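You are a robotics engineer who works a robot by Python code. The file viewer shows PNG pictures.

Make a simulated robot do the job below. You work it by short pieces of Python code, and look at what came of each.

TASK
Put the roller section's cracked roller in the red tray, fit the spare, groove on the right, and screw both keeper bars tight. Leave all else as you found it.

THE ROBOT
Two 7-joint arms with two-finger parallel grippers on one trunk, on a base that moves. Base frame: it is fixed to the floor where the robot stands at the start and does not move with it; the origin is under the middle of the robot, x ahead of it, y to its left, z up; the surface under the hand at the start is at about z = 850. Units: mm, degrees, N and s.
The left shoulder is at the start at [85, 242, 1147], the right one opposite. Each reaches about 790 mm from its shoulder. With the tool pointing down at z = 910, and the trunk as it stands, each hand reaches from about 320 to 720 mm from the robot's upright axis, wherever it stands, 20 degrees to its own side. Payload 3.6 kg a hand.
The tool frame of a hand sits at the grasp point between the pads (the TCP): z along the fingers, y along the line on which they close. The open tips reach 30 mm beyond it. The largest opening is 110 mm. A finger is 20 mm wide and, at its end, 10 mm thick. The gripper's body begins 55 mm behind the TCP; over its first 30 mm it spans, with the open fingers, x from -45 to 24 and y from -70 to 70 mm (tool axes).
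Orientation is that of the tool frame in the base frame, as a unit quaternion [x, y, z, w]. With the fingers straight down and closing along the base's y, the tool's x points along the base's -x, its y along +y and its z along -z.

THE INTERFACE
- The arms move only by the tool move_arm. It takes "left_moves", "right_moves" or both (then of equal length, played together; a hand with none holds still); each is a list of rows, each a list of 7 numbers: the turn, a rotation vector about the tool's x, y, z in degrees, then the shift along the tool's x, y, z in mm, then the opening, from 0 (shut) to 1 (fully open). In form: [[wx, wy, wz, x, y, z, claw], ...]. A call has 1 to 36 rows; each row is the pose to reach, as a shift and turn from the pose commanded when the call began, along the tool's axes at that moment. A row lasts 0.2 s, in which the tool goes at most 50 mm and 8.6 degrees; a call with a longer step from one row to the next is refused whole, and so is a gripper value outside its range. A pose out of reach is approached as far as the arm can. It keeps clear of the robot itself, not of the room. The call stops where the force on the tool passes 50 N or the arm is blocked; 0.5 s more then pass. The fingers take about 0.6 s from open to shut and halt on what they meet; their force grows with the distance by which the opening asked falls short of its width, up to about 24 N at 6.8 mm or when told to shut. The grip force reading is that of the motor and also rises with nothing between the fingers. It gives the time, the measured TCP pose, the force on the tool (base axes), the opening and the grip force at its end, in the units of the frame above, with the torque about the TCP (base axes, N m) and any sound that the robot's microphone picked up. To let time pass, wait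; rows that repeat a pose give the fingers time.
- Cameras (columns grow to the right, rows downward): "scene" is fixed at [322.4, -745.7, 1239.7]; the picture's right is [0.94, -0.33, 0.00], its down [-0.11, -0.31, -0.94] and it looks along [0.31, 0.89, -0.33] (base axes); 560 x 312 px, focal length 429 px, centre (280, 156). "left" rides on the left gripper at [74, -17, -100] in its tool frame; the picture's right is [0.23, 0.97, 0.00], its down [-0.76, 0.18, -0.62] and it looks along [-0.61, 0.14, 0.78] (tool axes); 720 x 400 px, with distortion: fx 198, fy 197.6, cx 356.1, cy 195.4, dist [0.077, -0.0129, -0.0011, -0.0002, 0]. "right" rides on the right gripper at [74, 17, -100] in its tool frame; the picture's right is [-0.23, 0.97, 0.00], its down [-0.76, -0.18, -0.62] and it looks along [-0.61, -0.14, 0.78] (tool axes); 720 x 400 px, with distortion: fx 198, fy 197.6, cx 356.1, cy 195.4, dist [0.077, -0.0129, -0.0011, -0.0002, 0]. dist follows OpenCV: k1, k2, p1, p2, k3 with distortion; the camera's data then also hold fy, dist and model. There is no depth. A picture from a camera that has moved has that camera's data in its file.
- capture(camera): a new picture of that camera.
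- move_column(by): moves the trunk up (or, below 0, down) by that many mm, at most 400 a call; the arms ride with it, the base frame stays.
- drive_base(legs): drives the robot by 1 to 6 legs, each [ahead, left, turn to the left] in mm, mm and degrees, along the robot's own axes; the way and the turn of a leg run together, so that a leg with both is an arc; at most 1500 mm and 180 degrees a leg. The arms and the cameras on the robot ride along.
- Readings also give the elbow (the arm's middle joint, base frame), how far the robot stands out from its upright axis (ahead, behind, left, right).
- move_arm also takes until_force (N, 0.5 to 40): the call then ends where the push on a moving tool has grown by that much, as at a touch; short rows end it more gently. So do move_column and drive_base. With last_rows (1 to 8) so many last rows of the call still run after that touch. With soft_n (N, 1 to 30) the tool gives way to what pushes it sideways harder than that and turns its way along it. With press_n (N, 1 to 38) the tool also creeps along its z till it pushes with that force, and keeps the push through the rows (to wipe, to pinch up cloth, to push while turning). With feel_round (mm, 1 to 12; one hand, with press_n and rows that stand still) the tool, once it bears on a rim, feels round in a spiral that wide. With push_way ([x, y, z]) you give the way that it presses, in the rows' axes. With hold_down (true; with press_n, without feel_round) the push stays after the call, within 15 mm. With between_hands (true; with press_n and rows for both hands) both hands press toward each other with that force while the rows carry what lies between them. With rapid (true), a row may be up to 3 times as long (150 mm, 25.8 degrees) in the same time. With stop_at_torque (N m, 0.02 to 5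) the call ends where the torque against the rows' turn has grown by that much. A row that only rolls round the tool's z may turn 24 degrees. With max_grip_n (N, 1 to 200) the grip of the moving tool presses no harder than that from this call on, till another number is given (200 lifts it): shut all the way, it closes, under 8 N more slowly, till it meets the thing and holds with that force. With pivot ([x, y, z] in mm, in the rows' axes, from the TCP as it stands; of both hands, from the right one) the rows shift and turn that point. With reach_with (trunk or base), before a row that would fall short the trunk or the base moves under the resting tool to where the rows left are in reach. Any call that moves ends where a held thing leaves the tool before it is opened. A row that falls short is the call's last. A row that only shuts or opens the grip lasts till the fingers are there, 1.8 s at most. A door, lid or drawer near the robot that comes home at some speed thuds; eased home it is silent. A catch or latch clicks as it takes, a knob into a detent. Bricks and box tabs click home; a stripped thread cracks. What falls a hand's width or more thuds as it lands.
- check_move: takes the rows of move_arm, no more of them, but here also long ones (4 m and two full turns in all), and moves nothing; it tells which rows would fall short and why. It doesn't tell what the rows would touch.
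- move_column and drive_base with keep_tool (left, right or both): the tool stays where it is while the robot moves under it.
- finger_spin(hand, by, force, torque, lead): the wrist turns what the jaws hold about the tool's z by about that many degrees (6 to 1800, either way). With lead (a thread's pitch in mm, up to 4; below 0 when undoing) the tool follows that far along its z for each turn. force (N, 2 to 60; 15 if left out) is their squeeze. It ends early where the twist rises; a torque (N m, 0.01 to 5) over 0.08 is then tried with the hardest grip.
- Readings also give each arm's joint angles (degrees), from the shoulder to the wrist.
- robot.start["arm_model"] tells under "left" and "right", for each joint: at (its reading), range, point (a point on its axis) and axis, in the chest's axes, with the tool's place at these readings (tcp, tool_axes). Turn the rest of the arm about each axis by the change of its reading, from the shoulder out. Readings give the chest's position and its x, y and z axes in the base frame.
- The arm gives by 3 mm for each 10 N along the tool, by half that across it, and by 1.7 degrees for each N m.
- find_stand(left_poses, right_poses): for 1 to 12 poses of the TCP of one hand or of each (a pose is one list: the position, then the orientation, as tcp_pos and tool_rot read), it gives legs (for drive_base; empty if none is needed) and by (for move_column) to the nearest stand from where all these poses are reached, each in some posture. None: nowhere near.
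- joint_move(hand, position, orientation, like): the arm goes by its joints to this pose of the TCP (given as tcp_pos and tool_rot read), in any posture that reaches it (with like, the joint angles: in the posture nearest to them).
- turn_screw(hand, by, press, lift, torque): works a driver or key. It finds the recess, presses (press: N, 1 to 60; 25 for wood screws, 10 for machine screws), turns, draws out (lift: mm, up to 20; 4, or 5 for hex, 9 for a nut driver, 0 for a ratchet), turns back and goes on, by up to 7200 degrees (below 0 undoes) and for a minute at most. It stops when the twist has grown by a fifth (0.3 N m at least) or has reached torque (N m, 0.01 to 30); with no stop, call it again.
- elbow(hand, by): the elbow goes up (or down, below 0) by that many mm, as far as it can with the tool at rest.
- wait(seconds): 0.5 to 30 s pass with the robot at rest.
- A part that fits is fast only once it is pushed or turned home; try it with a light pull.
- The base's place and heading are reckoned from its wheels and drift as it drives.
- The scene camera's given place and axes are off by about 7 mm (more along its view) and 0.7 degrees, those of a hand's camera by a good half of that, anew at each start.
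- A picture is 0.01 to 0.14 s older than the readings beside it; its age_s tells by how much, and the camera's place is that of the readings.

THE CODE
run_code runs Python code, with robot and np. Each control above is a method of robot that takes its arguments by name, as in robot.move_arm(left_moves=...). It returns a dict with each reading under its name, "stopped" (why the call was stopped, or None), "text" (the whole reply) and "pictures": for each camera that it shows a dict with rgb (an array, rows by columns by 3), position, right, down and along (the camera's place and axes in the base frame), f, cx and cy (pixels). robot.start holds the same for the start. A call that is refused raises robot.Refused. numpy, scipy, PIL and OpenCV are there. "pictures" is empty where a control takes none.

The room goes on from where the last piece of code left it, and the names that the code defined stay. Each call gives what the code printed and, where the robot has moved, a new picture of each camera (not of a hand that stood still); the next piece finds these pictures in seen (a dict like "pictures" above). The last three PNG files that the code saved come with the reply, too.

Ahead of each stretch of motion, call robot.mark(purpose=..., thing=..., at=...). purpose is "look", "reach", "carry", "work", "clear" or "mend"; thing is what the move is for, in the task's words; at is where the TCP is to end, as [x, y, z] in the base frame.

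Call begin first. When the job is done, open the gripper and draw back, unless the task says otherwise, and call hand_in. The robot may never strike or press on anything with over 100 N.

Request:
begin()

```text
The code runs in /workdir/runs/start0.
time: 0.0
left_tcp_pos: [413.4, 144.3, 1059.0]
left_tool_rot: [-0.001, 1.0, 0.0, 0.0]
left_wrist_force: [0.3, 0.3, -0.2]
left_torque: [0.01, -0.05, 0.02]
left_grip_width: 110.1
left_grasp_force: 0.0
left_joint angles: [119.7, 40.1, -92.3, 118.7, 144.3, -112.1, 115.2]
left_elbow: [326.8, 419.7, 1228.6]
right_tcp_pos: [374.2, -173.9, 1046.8]
right_tool_rot: [0.001, 1.0, 0.001, 0.0]
right_wrist_force: [0.5, -0.8, -0.2]
right_torque: [0.04, -0.02, 0.01]
right_grip_width: 110.0
right_grasp_force: 0.1
right_joint angles: [107.0, 47.4, -78.1, 129.5, -119.0, 124.1, -139.3]
right_elbow: [319.5, -452.8, 1180.6]
trunk travel left (down, up): [-264.0, 499.0]
robot x, y, heading: [1.4, -0.5, 0.2]
stands out: [470.0, 271.0, 482.0, 519.0]
chest position: [66.3, -0.1, 1150.6]
chest axes: [[0.9833, 0.0, -0.1821], [0.0, 1.0, 0.0], [0.1821, 0.0, 0.9833]]
at 0 s; pictures: scene, right, left
```

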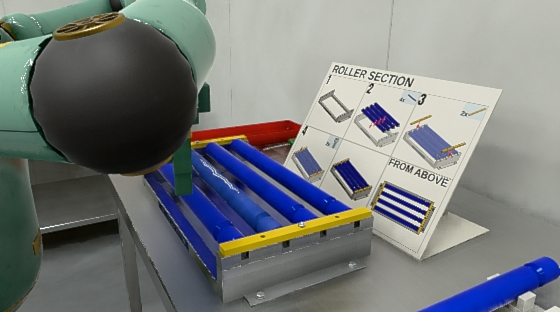

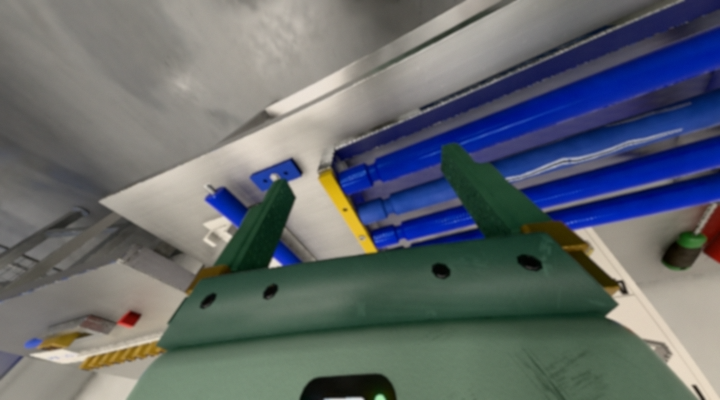

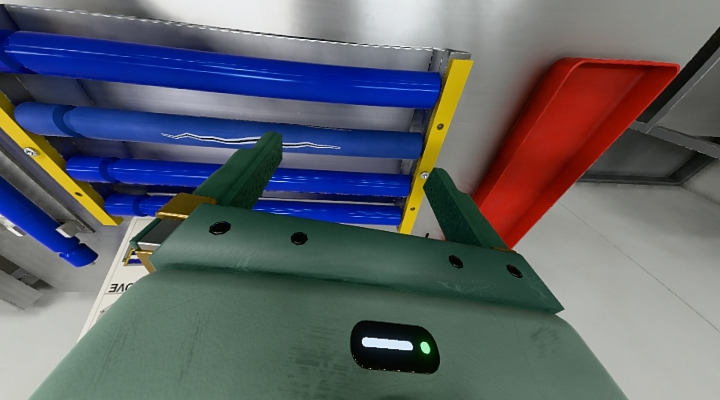

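```python
import cv2, json
from PIL import Image
print(robot.start.keys())
for k,v in robot.start['pictures'].items():
    print(k,{a:b for a,b in v.items() if a!='rgb'})
print(robot.start['arm_model'])
print([m for m in dir(robot) if not m.startswith('_')])
P=robot.start['pictures']
def up(rgb,name,box=None,s=3):
    im=Image.fromarray(rgb)
    if box: im=im.crop(box)
    im=im.resize((int(im.width*s),int(im.height*s)),Image.LANCZOS); im.save(name)
up(P['scene']['rgb'],'s.png',None,3)
up(P['left']['rgb'],'l.png',None,2.5)
up(P['right']['rgb'],'r.png',None,2.5)
```

```text
dict_keys(['stopped', 'text', 'time', 'left_tcp_pos', 'left_tool_rot', 'left_wrist_force', 'left_torque', 'left_grip_width', 'left_grasp_force', 'left_joint angles', 'left_elbow', 'right_tcp_pos', 'right_tool_rot', 'right_wrist_force', 'right_torque', 'right_grip_width', 'right_grasp_force', 'right_joint angles', 'right_elbow', 'trunk travel left (down, up)', 'robot x, y, heading', 'stands out', 'chest position', 'chest axes', 'pictures', 'arm_model'])
scene {'position': array([ 322.4, -745.7, 1239.7]), 'right': array([ 0.9439, -0.3303,  0.    ]), 'down': array([-0.1081, -0.3089, -0.9449]), 'along': array([ 0.3121,  0.8919, -0.3273]), 'f': 428.6, 'cx': 280.0, 'cy': 156.0, 'age_s': 0.029}
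right {'position': array([ 300.6, -156.1, 1147.5]), 'right': array([2.307e-01, 9.731e-01, 9.000e-04]), 'down': array([ 0.762 , -0.1812,  0.6217]), 'along': array([ 0.6051, -0.1428, -0.7832]), 'f': 198.0, 'cx': 356.1, 'cy': 195.4, 'fy': 197.6, 'dist': array([ 0.077 , -0.0129, -0.0011, -0.0002,  0.    ]), 'model': 'radial', 'age_s': 0.035}
left {'position': array([ 339.5,  126.8, 1159.7]), 'right': array([-2.274e-01,  9.738e-01, -1.000e-04]), 'down': array([0.7614, 0.1778, 0.6234]), 'along': array([ 0.6071,  0.1417, -0.7819]), 'f': 198.0, 'cx': 356.1, 'cy': 195.4, 'fy': 197.6, 'dist': array([ 0.077 , -0.0129, -0.0011, -0.0002,  0.    ]), 'model': 'radial', 'age_s': 0.027}
{'left': {'at': [119.66, 40.12, -92.27, 118.69, 144.31, -112.09, 115.21], 'range': [[-66.0, 170.0], [-23.0, 147.0], [-147.0, 147.0], [2.0, 144.0], [-164.0, 164.0], [-164.0, 164.0], [-172.0, 172.0]], 'point': [[19.3, 173.7, 0.2], [19.3, 241.7, 0.2], [81.5, 302.0, 35.6], [243.5, 420.5, 126.6], [286.0, 336.0, 146.6], [323.0, 144.2, 159.8], [333.1, 144.2, 105.8]], 'axis': [[0.0, -1.0, 0.0], [-0.4953, 0.0, 0.8687], [-0.6643, -0.6444, -0.3788], [0.4727, 0.0303, -0.8807], [-0.1891, 0.9796, -0.0678], [-0.8619, 0.3683, 0.3486], [-0.1825, 0.0003, 0.9832]], 'slides': [False, False, False, False, False, False, False], 'tcp': [357.7, 144.1, -27.0], 'tool_axes': [[-0.9832, -0.0009, -0.1825], [-0.0008, 1.0, -0.0004], [0.1825, -0.0003, -0.9832]]}, 'right': {'at': [107.04, 47.39, -78.13, 129.53, -118.99, 124.1, -139.3], 'range': [[-66.0, 170.0], [-23.0, 147.0], [-147.0, 147.0], [2.0, 144.0], [-164.0, 164.0], [-164.0, 164.0], [-172.0, 172.0]], 'point': [[19.3, -173.7, 0.2], [19.3, -241.7, 0.2], [79.9, -310.6, 18.8], [239.6, -452.0, 74.1], [272.5, -366.0, 103.5], [286.7, -174.2, 140.3], [296.6, -174.1, 86.2]], 'axis': [[0.0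, -1.0, 0.0], [0.2936, 0.0, -0.9559], [0.6472, -0.736, 0.1988], [-0.4319, -0.1392, 0.8911], [0.0725, 0.9795, 0.1882], [-0.4634, 0.6588, -0.5927], [0.1809, 0.0017, -0.9835]], 'slides': [False, False, False, False, False, False, False], 'tcp': [321.0, -173.8, -46.5], 'tool_axes': [[-0.9835, 0.0026, -0.1809], [0.0022, 1.0, 0.0022], [0.1809, 0.0017, -0.9835]]}}
['Refused', 'start']
at 0 s; pictures: s.png, l.png, r.png
```

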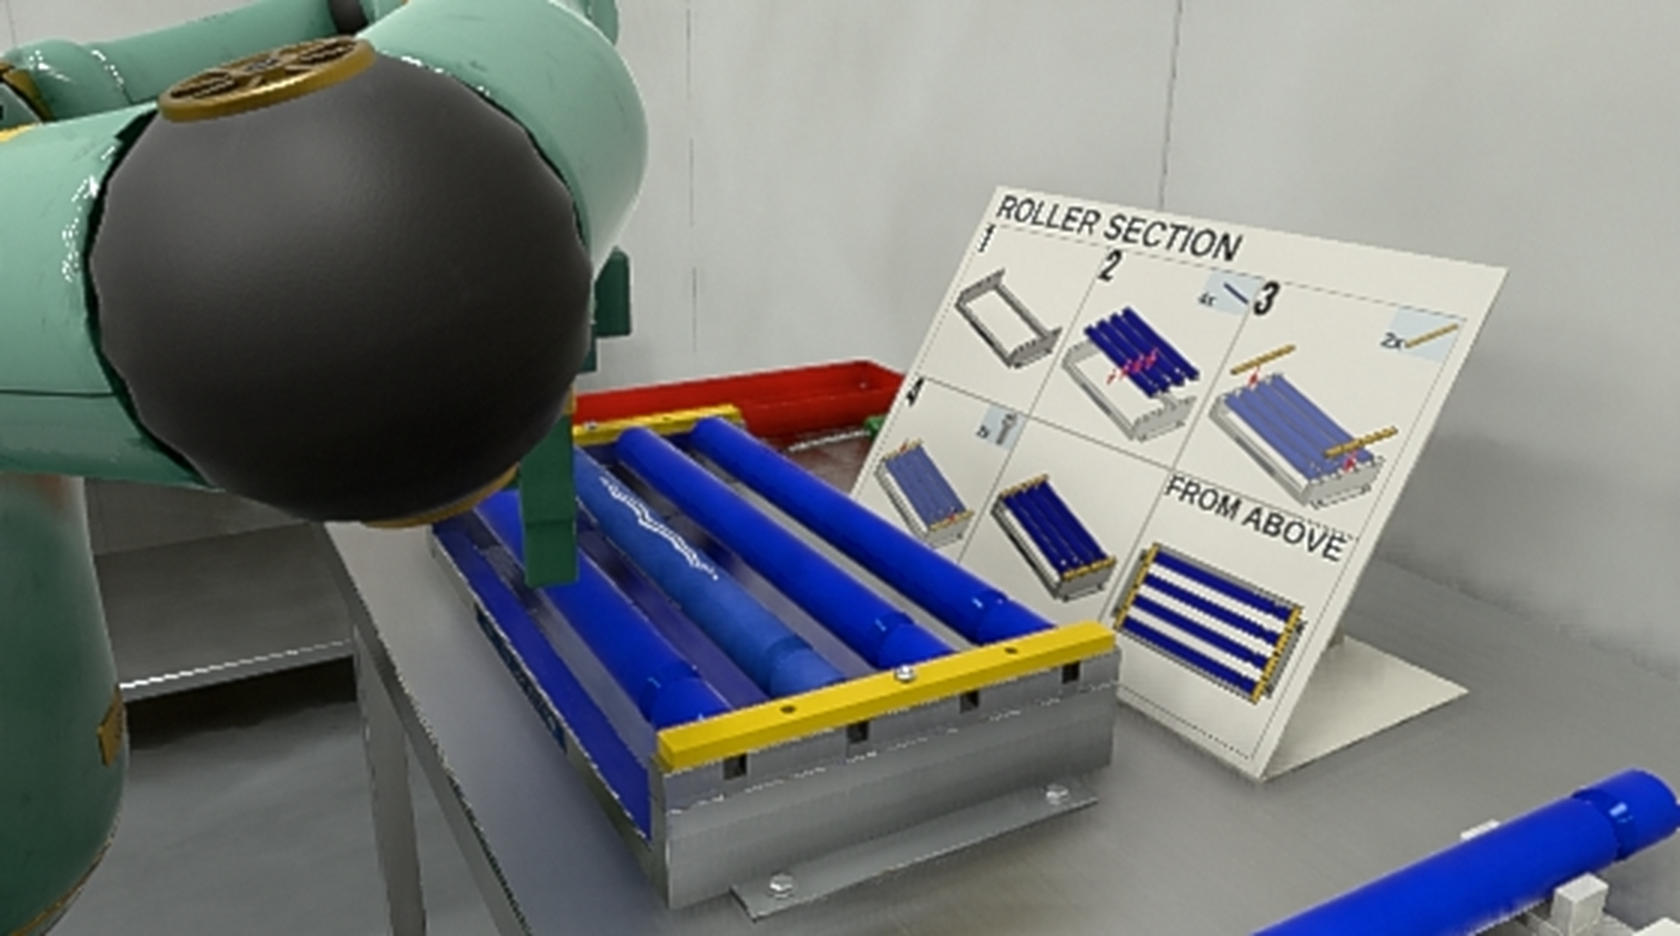

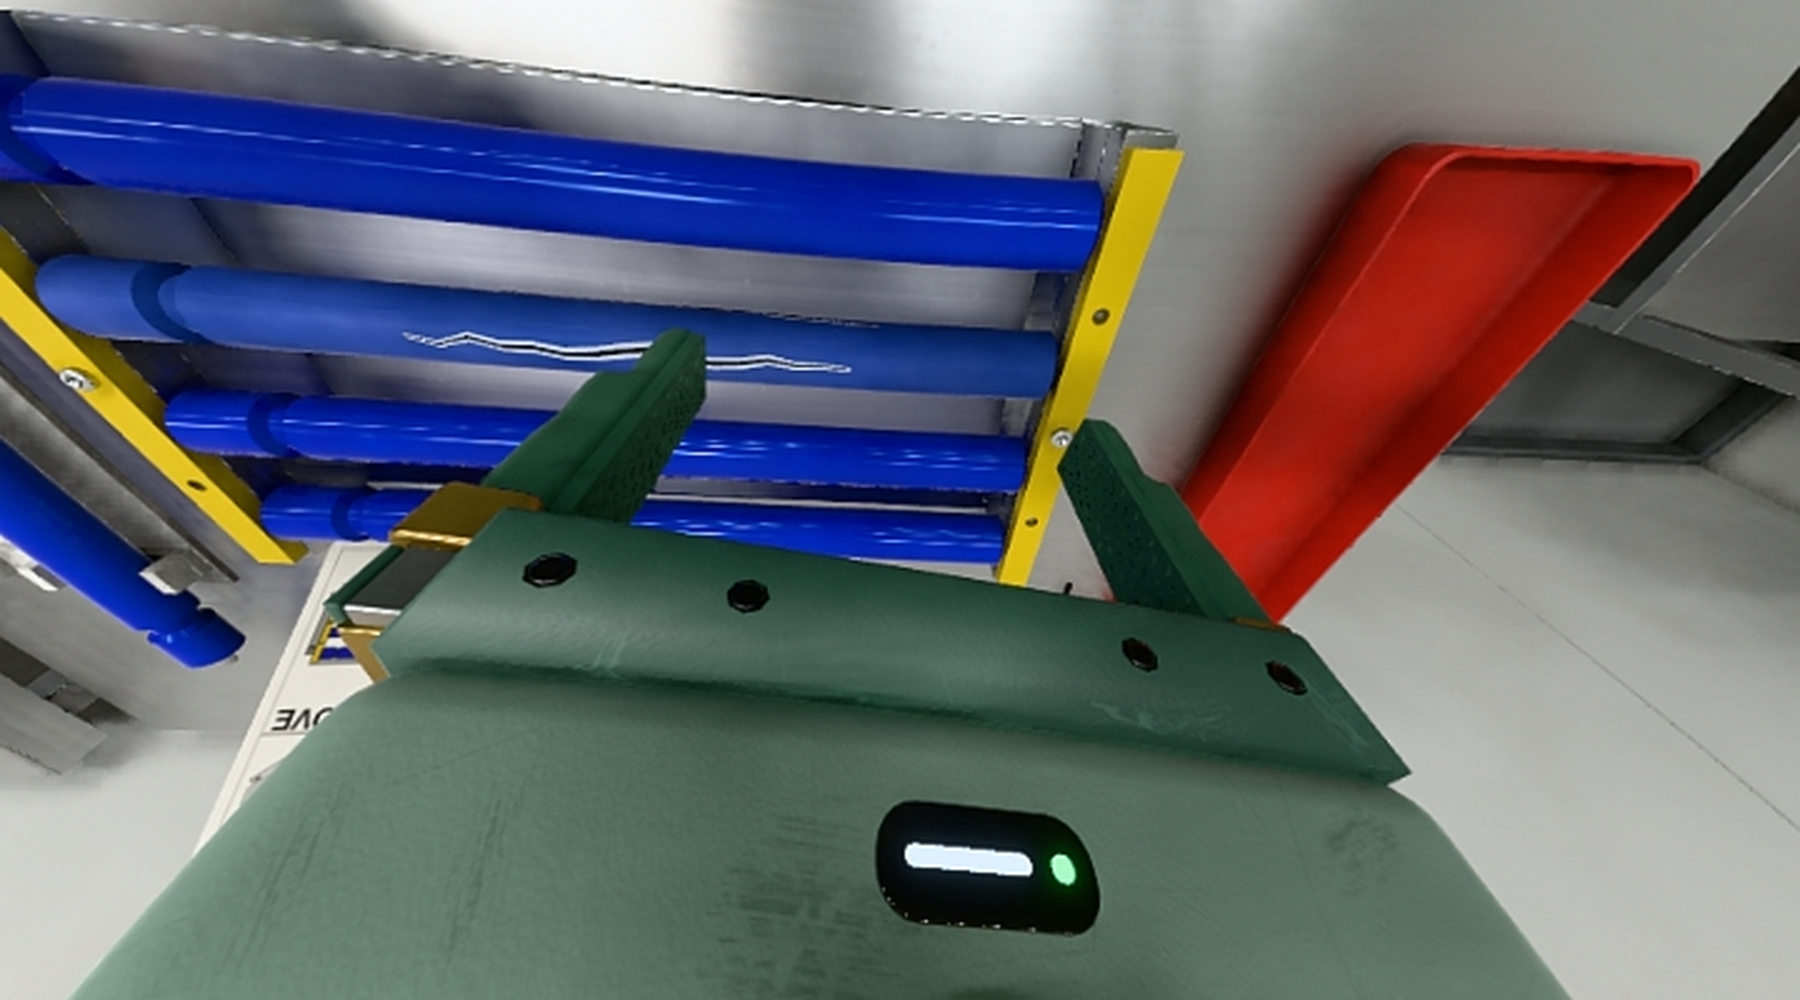

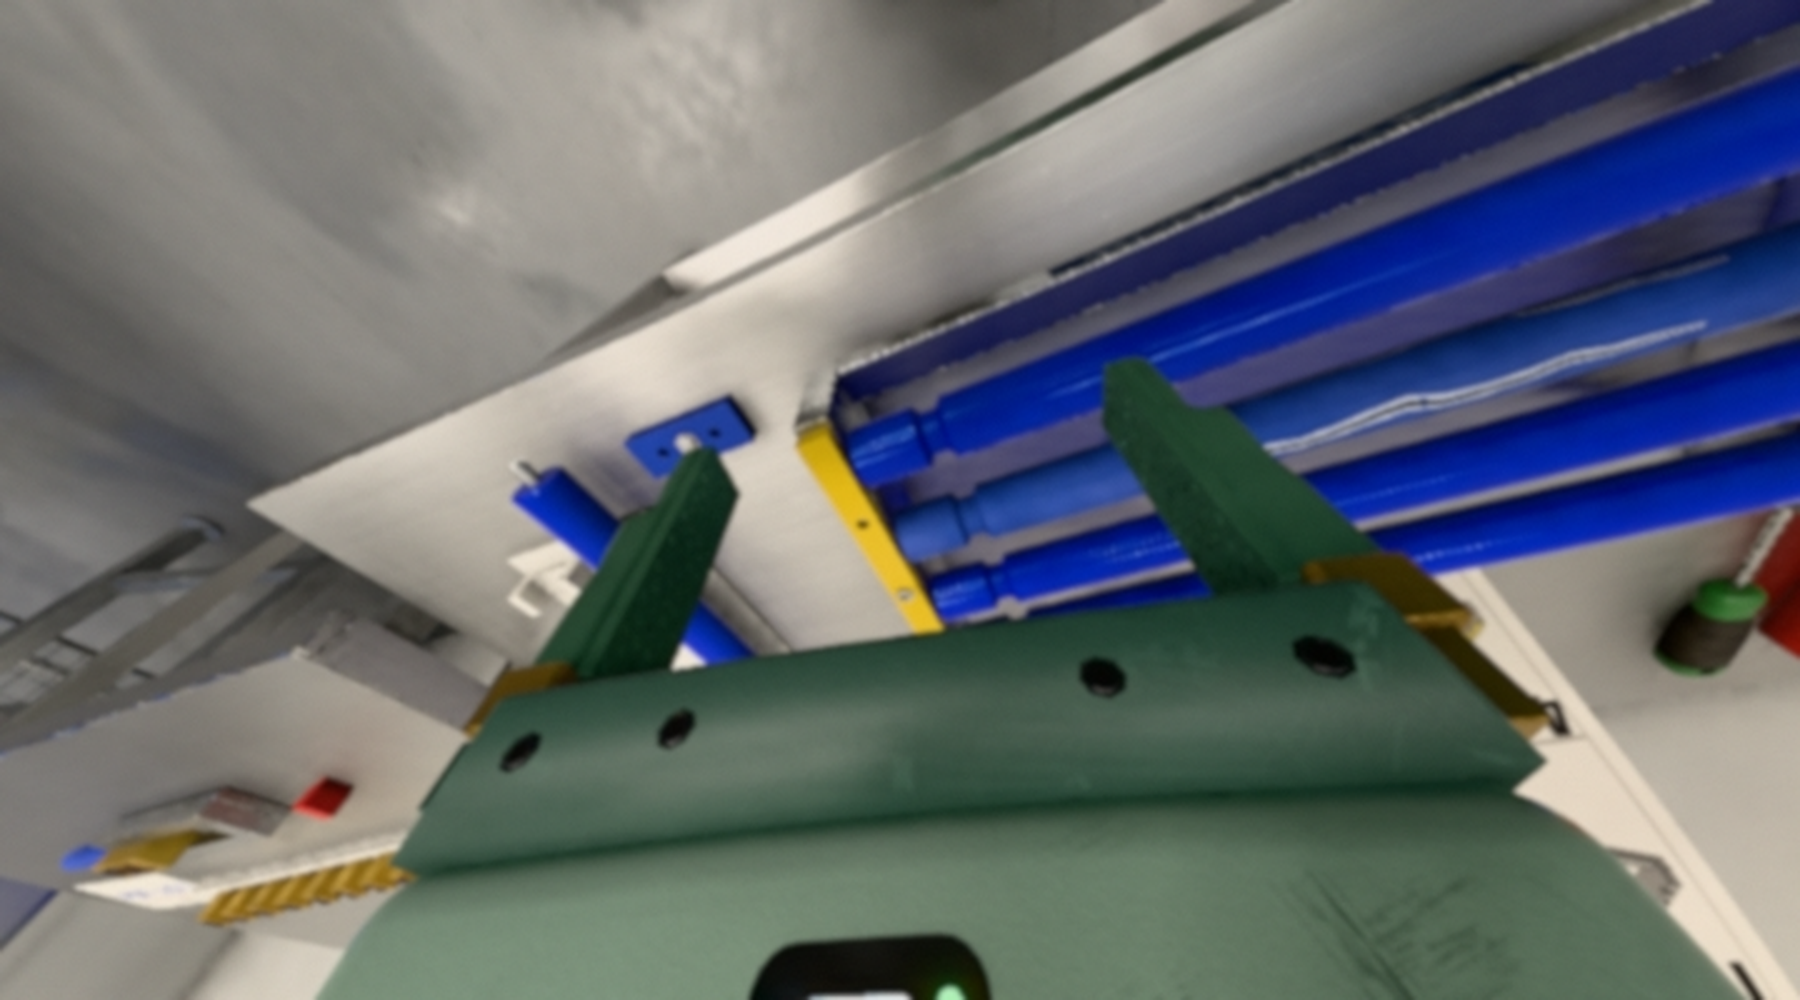

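```python
from scipy.spatial.transform import Rotation as Rot, Slerp
def camR(c): return np.array([c['right'],c['down'],c['along']])
def camK(c): return np.array([[c['f'],0,c['cx']],[0,c.get('fy',c['f']),c['cy']],[0,0,1.]])
def camD(c): return np.array(c.get('dist',np.zeros(5)),float)
def proj(c,X):
    X=np.atleast_2d(np.array(X,float)); Y=(X-c['position'])@camR(c).T
    x=Y[:,0]/Y[:,2]; y=Y[:,1]/Y[:,2]; k1,k2,p1,p2,k3=camD(c)
    r2=x*x+y*y; d=1+k1*r2+k2*r2**2+k3*r2**3
    xd=x*d+2*p1*x*y+p2*(r2+2*x*x); yd=y*d+p1*(r2+2*y*y)+2*p2*x*y
    K=camK(c); uv=np.stack([K[0,0]*xd+K[0,2],K[1,1]*yd+K[1,2]],1)
    bad=(Y[:,2]<=1)|((r2>5.5)&(k2!=0))
    uv[bad]=-1e4
    return uv
def ray(c,u,v):
    K=camK(c);k1,k2,p1,p2,k3=camD(c)
    xd=(u-K[0,2])/K[0,0]; yd=(v-K[1,2])/K[1,1]; x,y=xd,yd
    for i in range(100):
        r2=x*x+y*y; d=1+k1*r2+k2*r2**2+k3*r2**3
        x=(xd-2*p1*x*y-p2*(r2+2*x*x))/d; y=(yd-p1*(r2+2*y*y)-2*p2*x*y)/d
    d=camR(c).T@np.array([x,y,1.]); return d/np.linalg.norm(d)
def onz(c,u,v,z):
    d=ray(c,u,v); return c['position']+d*(z-c['position'][2])/d[2]
def tri(obs):
    A=np.zeros((3,3));b=np.zeros(3)
    for c,u,v in obs:
        d=ray(c,u,v);M=np.eye(3)-np.outer(d,d);A+=M;b+=M@c['position']
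    X=np.linalg.solve(A,b)
    return X,[np.round(proj(c,X)[0]-[u,v],1) for c,u,v in obs]
def topview(c,z,xr,yr,s=2,name=None,grid=50):
    xs=np.arange(xr[1],xr[0],-1/s); ys=np.arange(yr[1],yr[0],-1/s)
    Y,X=np.meshgrid(ys,xs)
    uv=proj(c,np.stack([X.ravel(),Y.ravel(),np.full(X.size,z)],1)).astype(np.float32)
    im=cv2.remap(c['rgb'],uv[:,0].reshape(X.shape),uv[:,1].reshape(X.shape),cv2.INTER_CUBIC)
    im=np.ascontiguousarray(im)
    if grid:
        ov=im.copy()
        for x in np.arange(np.ceil(xr[0]/grid)*grid,xr[1],grid):
            r=int(round((xr[1]-x)*s)); cv2.line(ov,(0,r),(im.shape[1],r),(0,255,255),1); cv2.putText(im,'%d'%x,(2,r-2),0,0.45,(255,0,255),1);cv2.putText(ov,'%d'%x,(2,r-2),0,0.45,(255,0,255),1)
        for y in np.arange(np.ceil(yr[0]/grid)*grid,yr[1],grid):
            q=int(round((yr[1]-y)*s)); cv2.line(ov,(q,0),(q,im.shape[0]),(0,255,255),1); cv2.putText(im,'%d'%y,(q+2,12),0,0.45,(255,0,255),1);cv2.putText(ov,'%d'%y,(q+2,12),0,0.45,(255,0,255),1)
        im=cv2.addWeighted(im,0.65,ov,0.35,0)
    if name: Image.fromarray(im).save(name)
    return im
np.set_printoptions(precision=2,suppress=True)
S0,L0,R0=P['scene'],P['left'],P['right']
print('right screw',tri([(S0,905/3-.33,673/3-.33),(L0,76/2.5-.3,379/2.5-.3),(R0,905/2.5-.3,596/2.5-.3)]))
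print('left screw',tri([(S0,591/3-.33,426/3-.33),(L0,1061/2.5-.3,437/2.5-.3)]))
print('right hole1',tri([(S0,788/3-.33,709/3-.33),(R0,862/2.5-.3,524/2.5-.3)]))
print('right hole2',tri([(S0,1011/3-.33,651/3-.33),(L0,197/2.5-.3,486/2.5-.3)]))
up(S0['rgb'],'s.png',(280,50,520,270),7)
topview(L0,850,(200,1000),(-600,700),1.3,'l.png')
topview(R0,850,(200,1000),(-700,600),1.3,'r.png');
```

```text
right screw (array([ 544.06, -208.8 ,  933.95]), [array([-0.3, -2.5]), array([2.4, 5. ]), array([-2.7, -4.4])])
left screw (array([458.22, 246.71, 936.08]), [array([ 0., -0.]), array([ 0. , -0.1])])
right hole1 (array([ 483.49, -218.38,  930.11]), [array([ 2.4, -2.7]), array([-1.1, -3.3])])
right hole2 (array([ 606.32, -202.46,  927.51]), [array([-0.5,  0.6]), array([-0.3,  0.8])])
at 0 s; pictures: s.png, l.png, r.png
```

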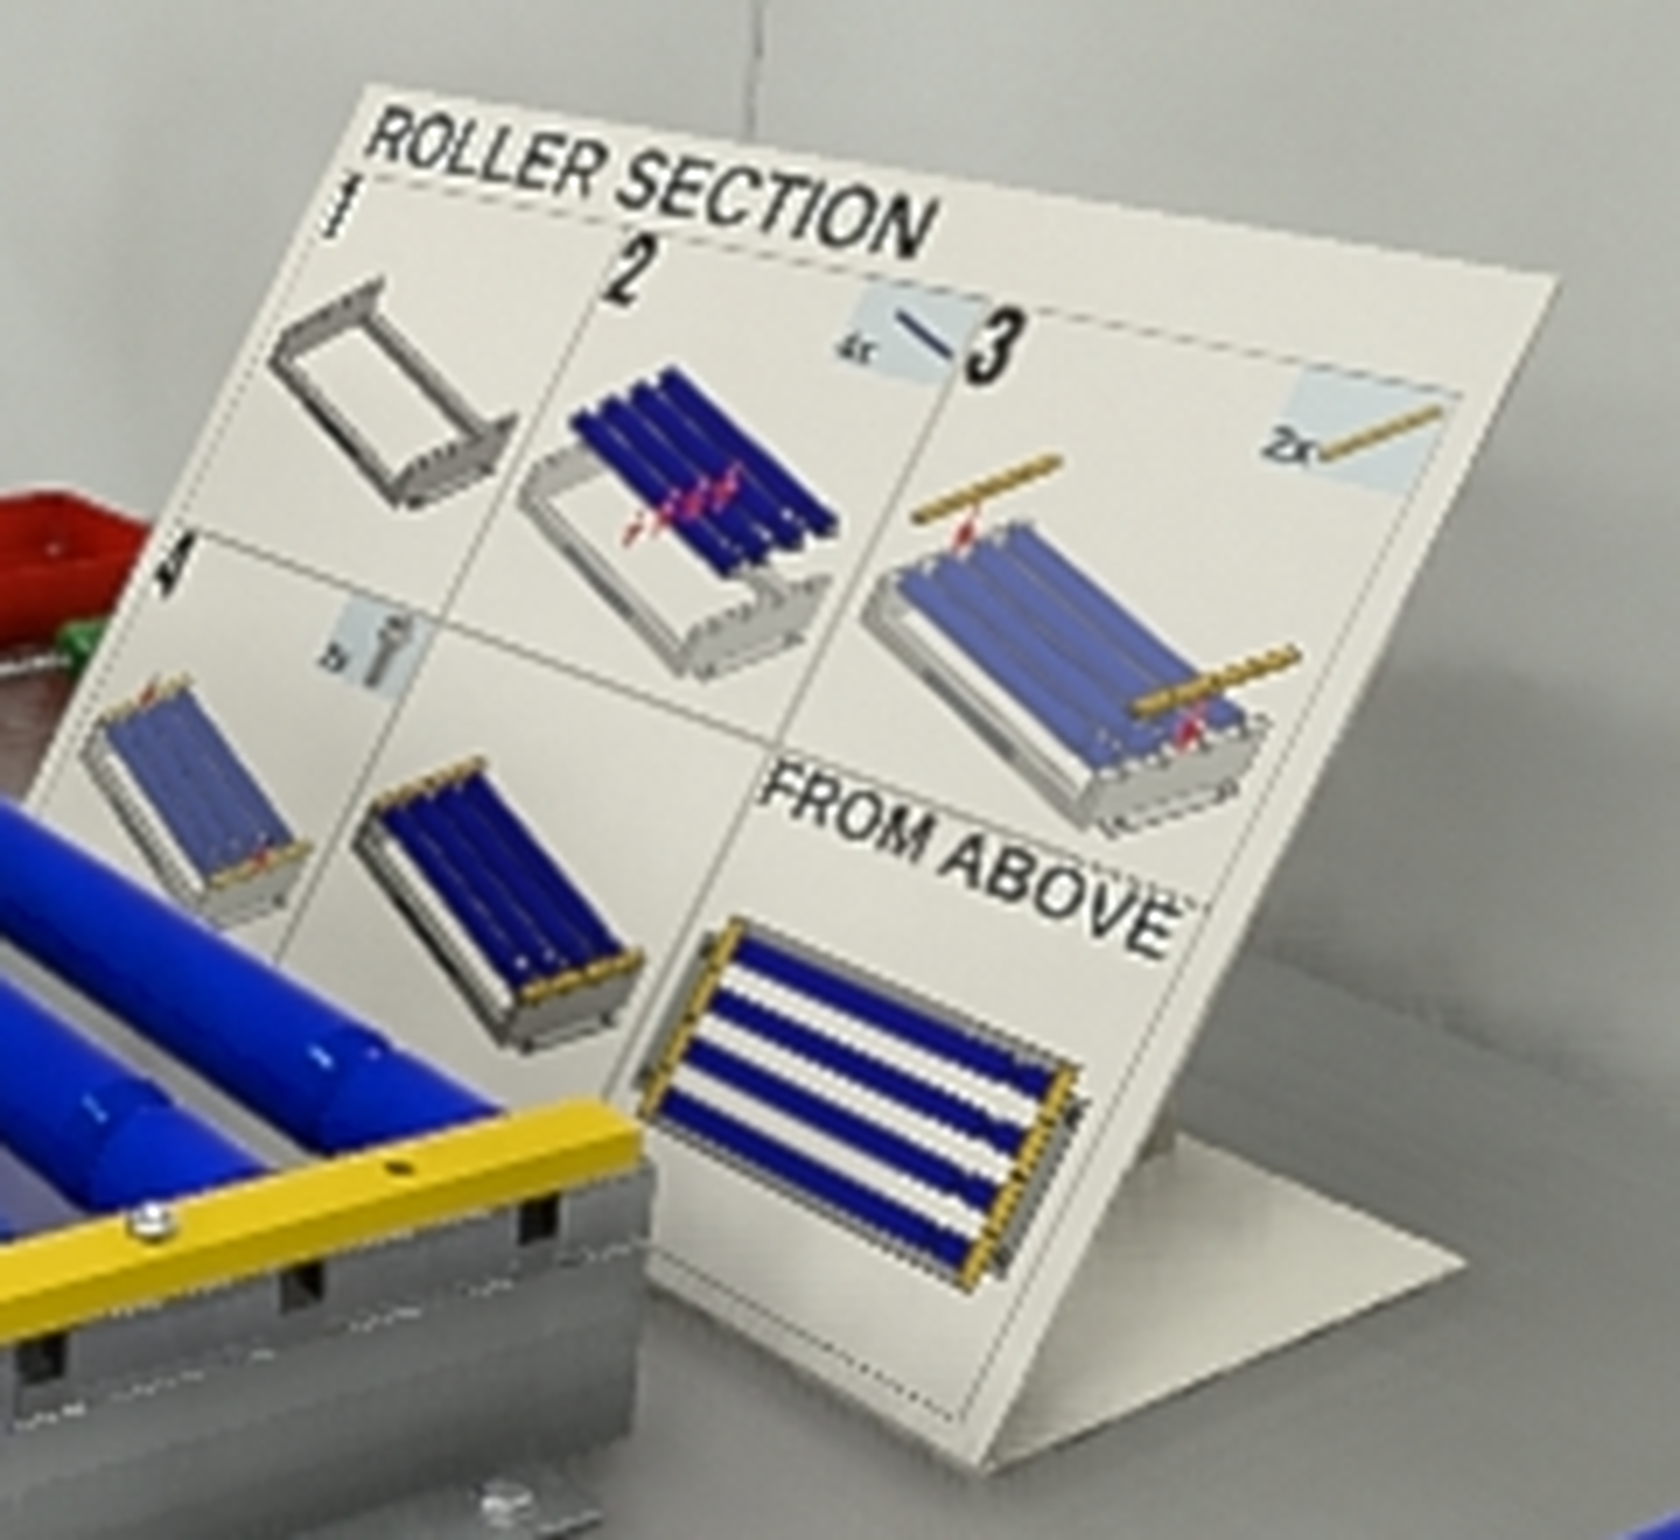

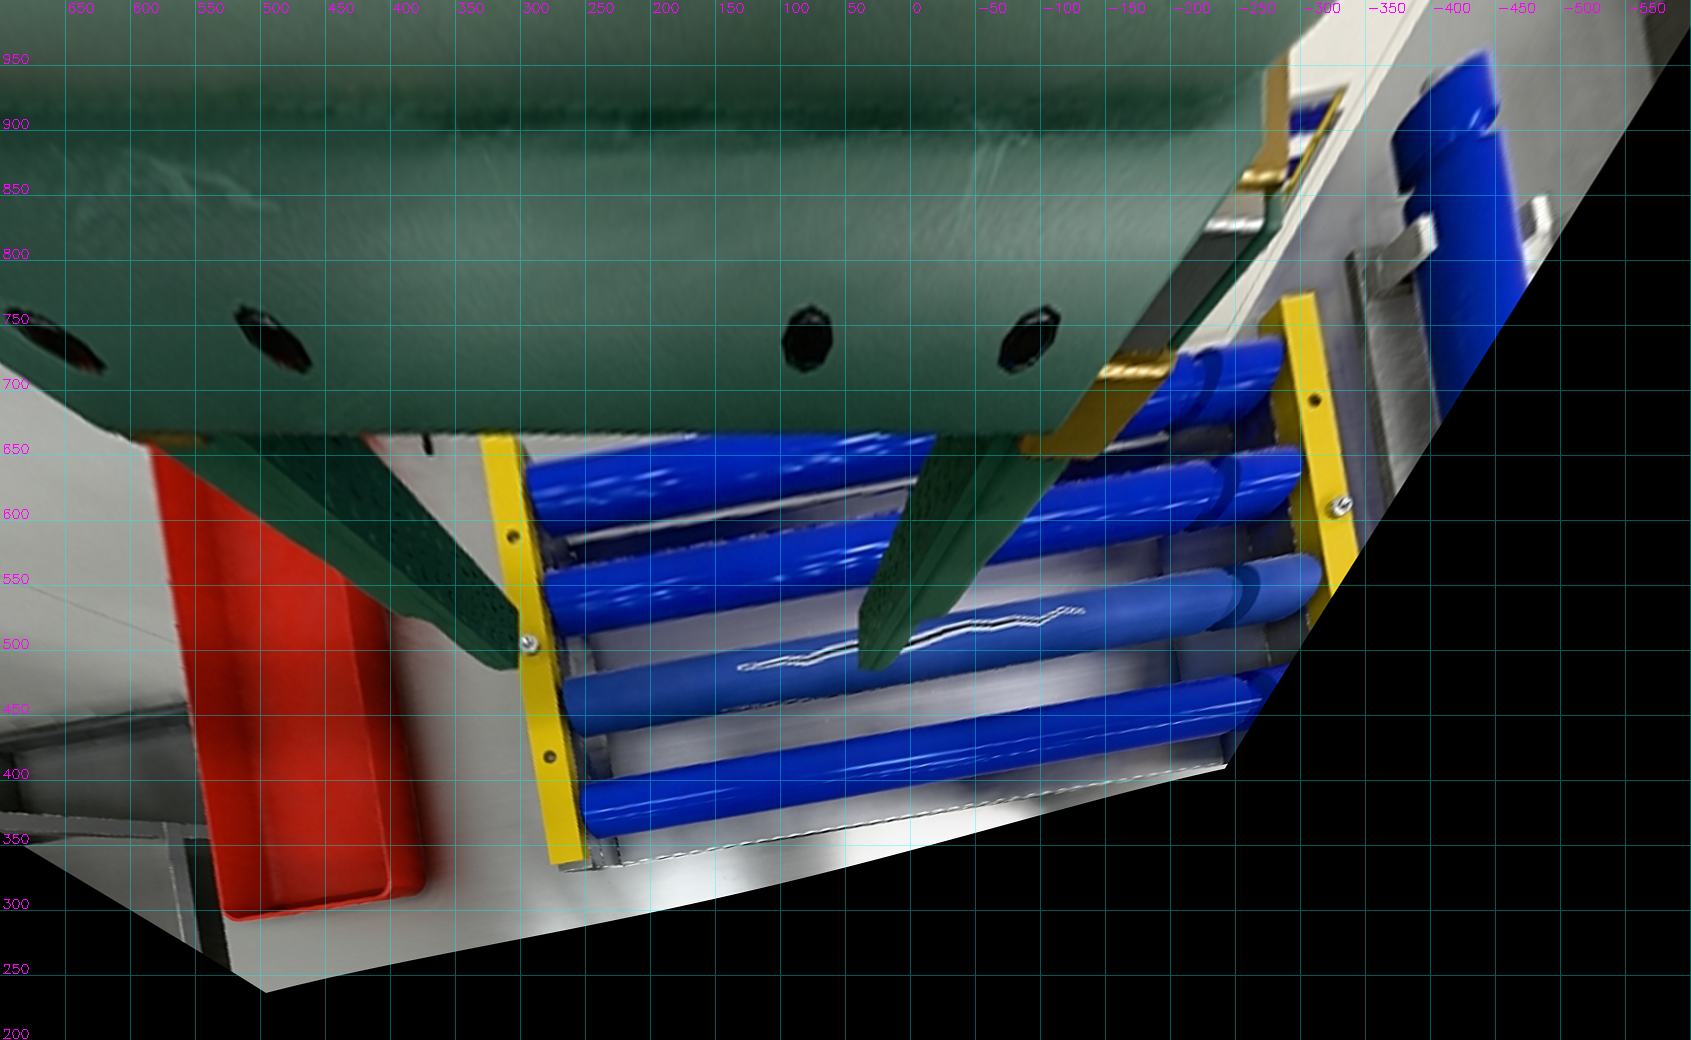

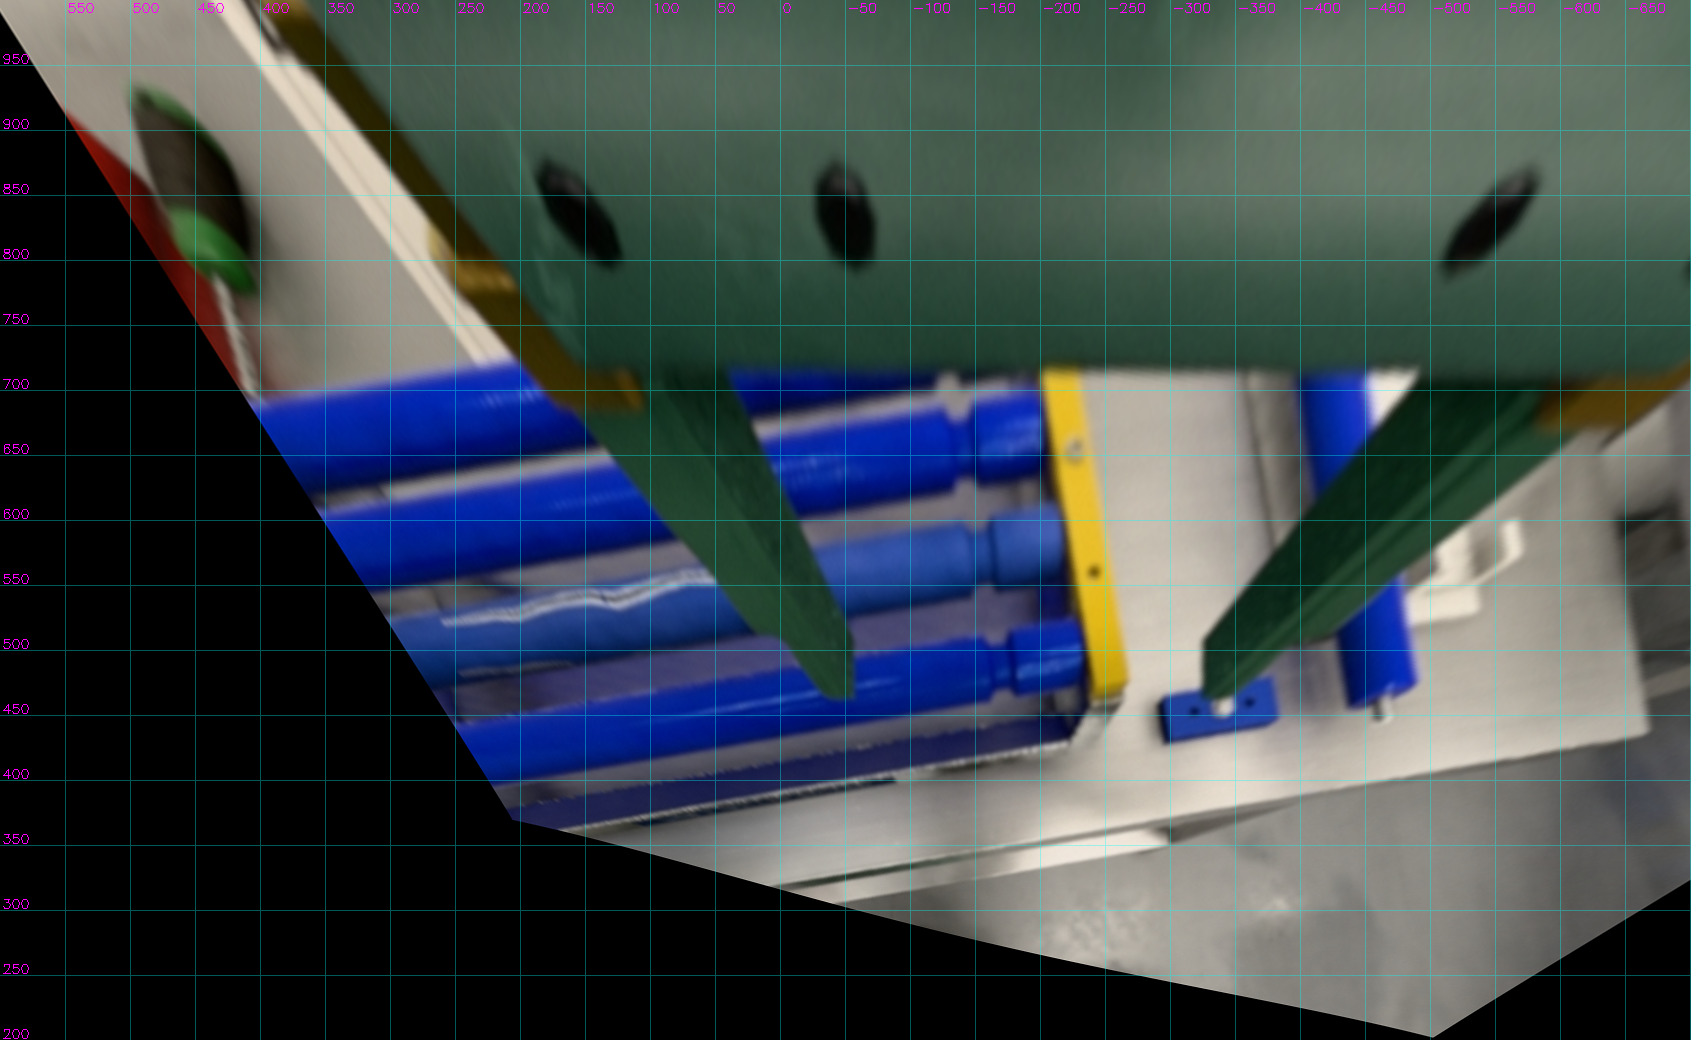

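```python
up(R0['rgb'],'r.png',(180,130,400,280),8)
up(S0['rgb'],'s.png',(180,180,400,312),8)
a=Image.fromarray(S0['rgb']).crop((185,110,315,170)).resize((1560,720),Image.LANCZOS)
b=Image.fromarray(S0['rgb']).crop((430,250,560,312)).resize((1560,744),Image.LANCZOS)
im=Image.new('RGB',(1560,1464));im.paste(a,(0,0));im.paste(b,(0,720));im.save('l.png')
```

```text
at 0 s; pictures: r.png, s.png, l.png
```

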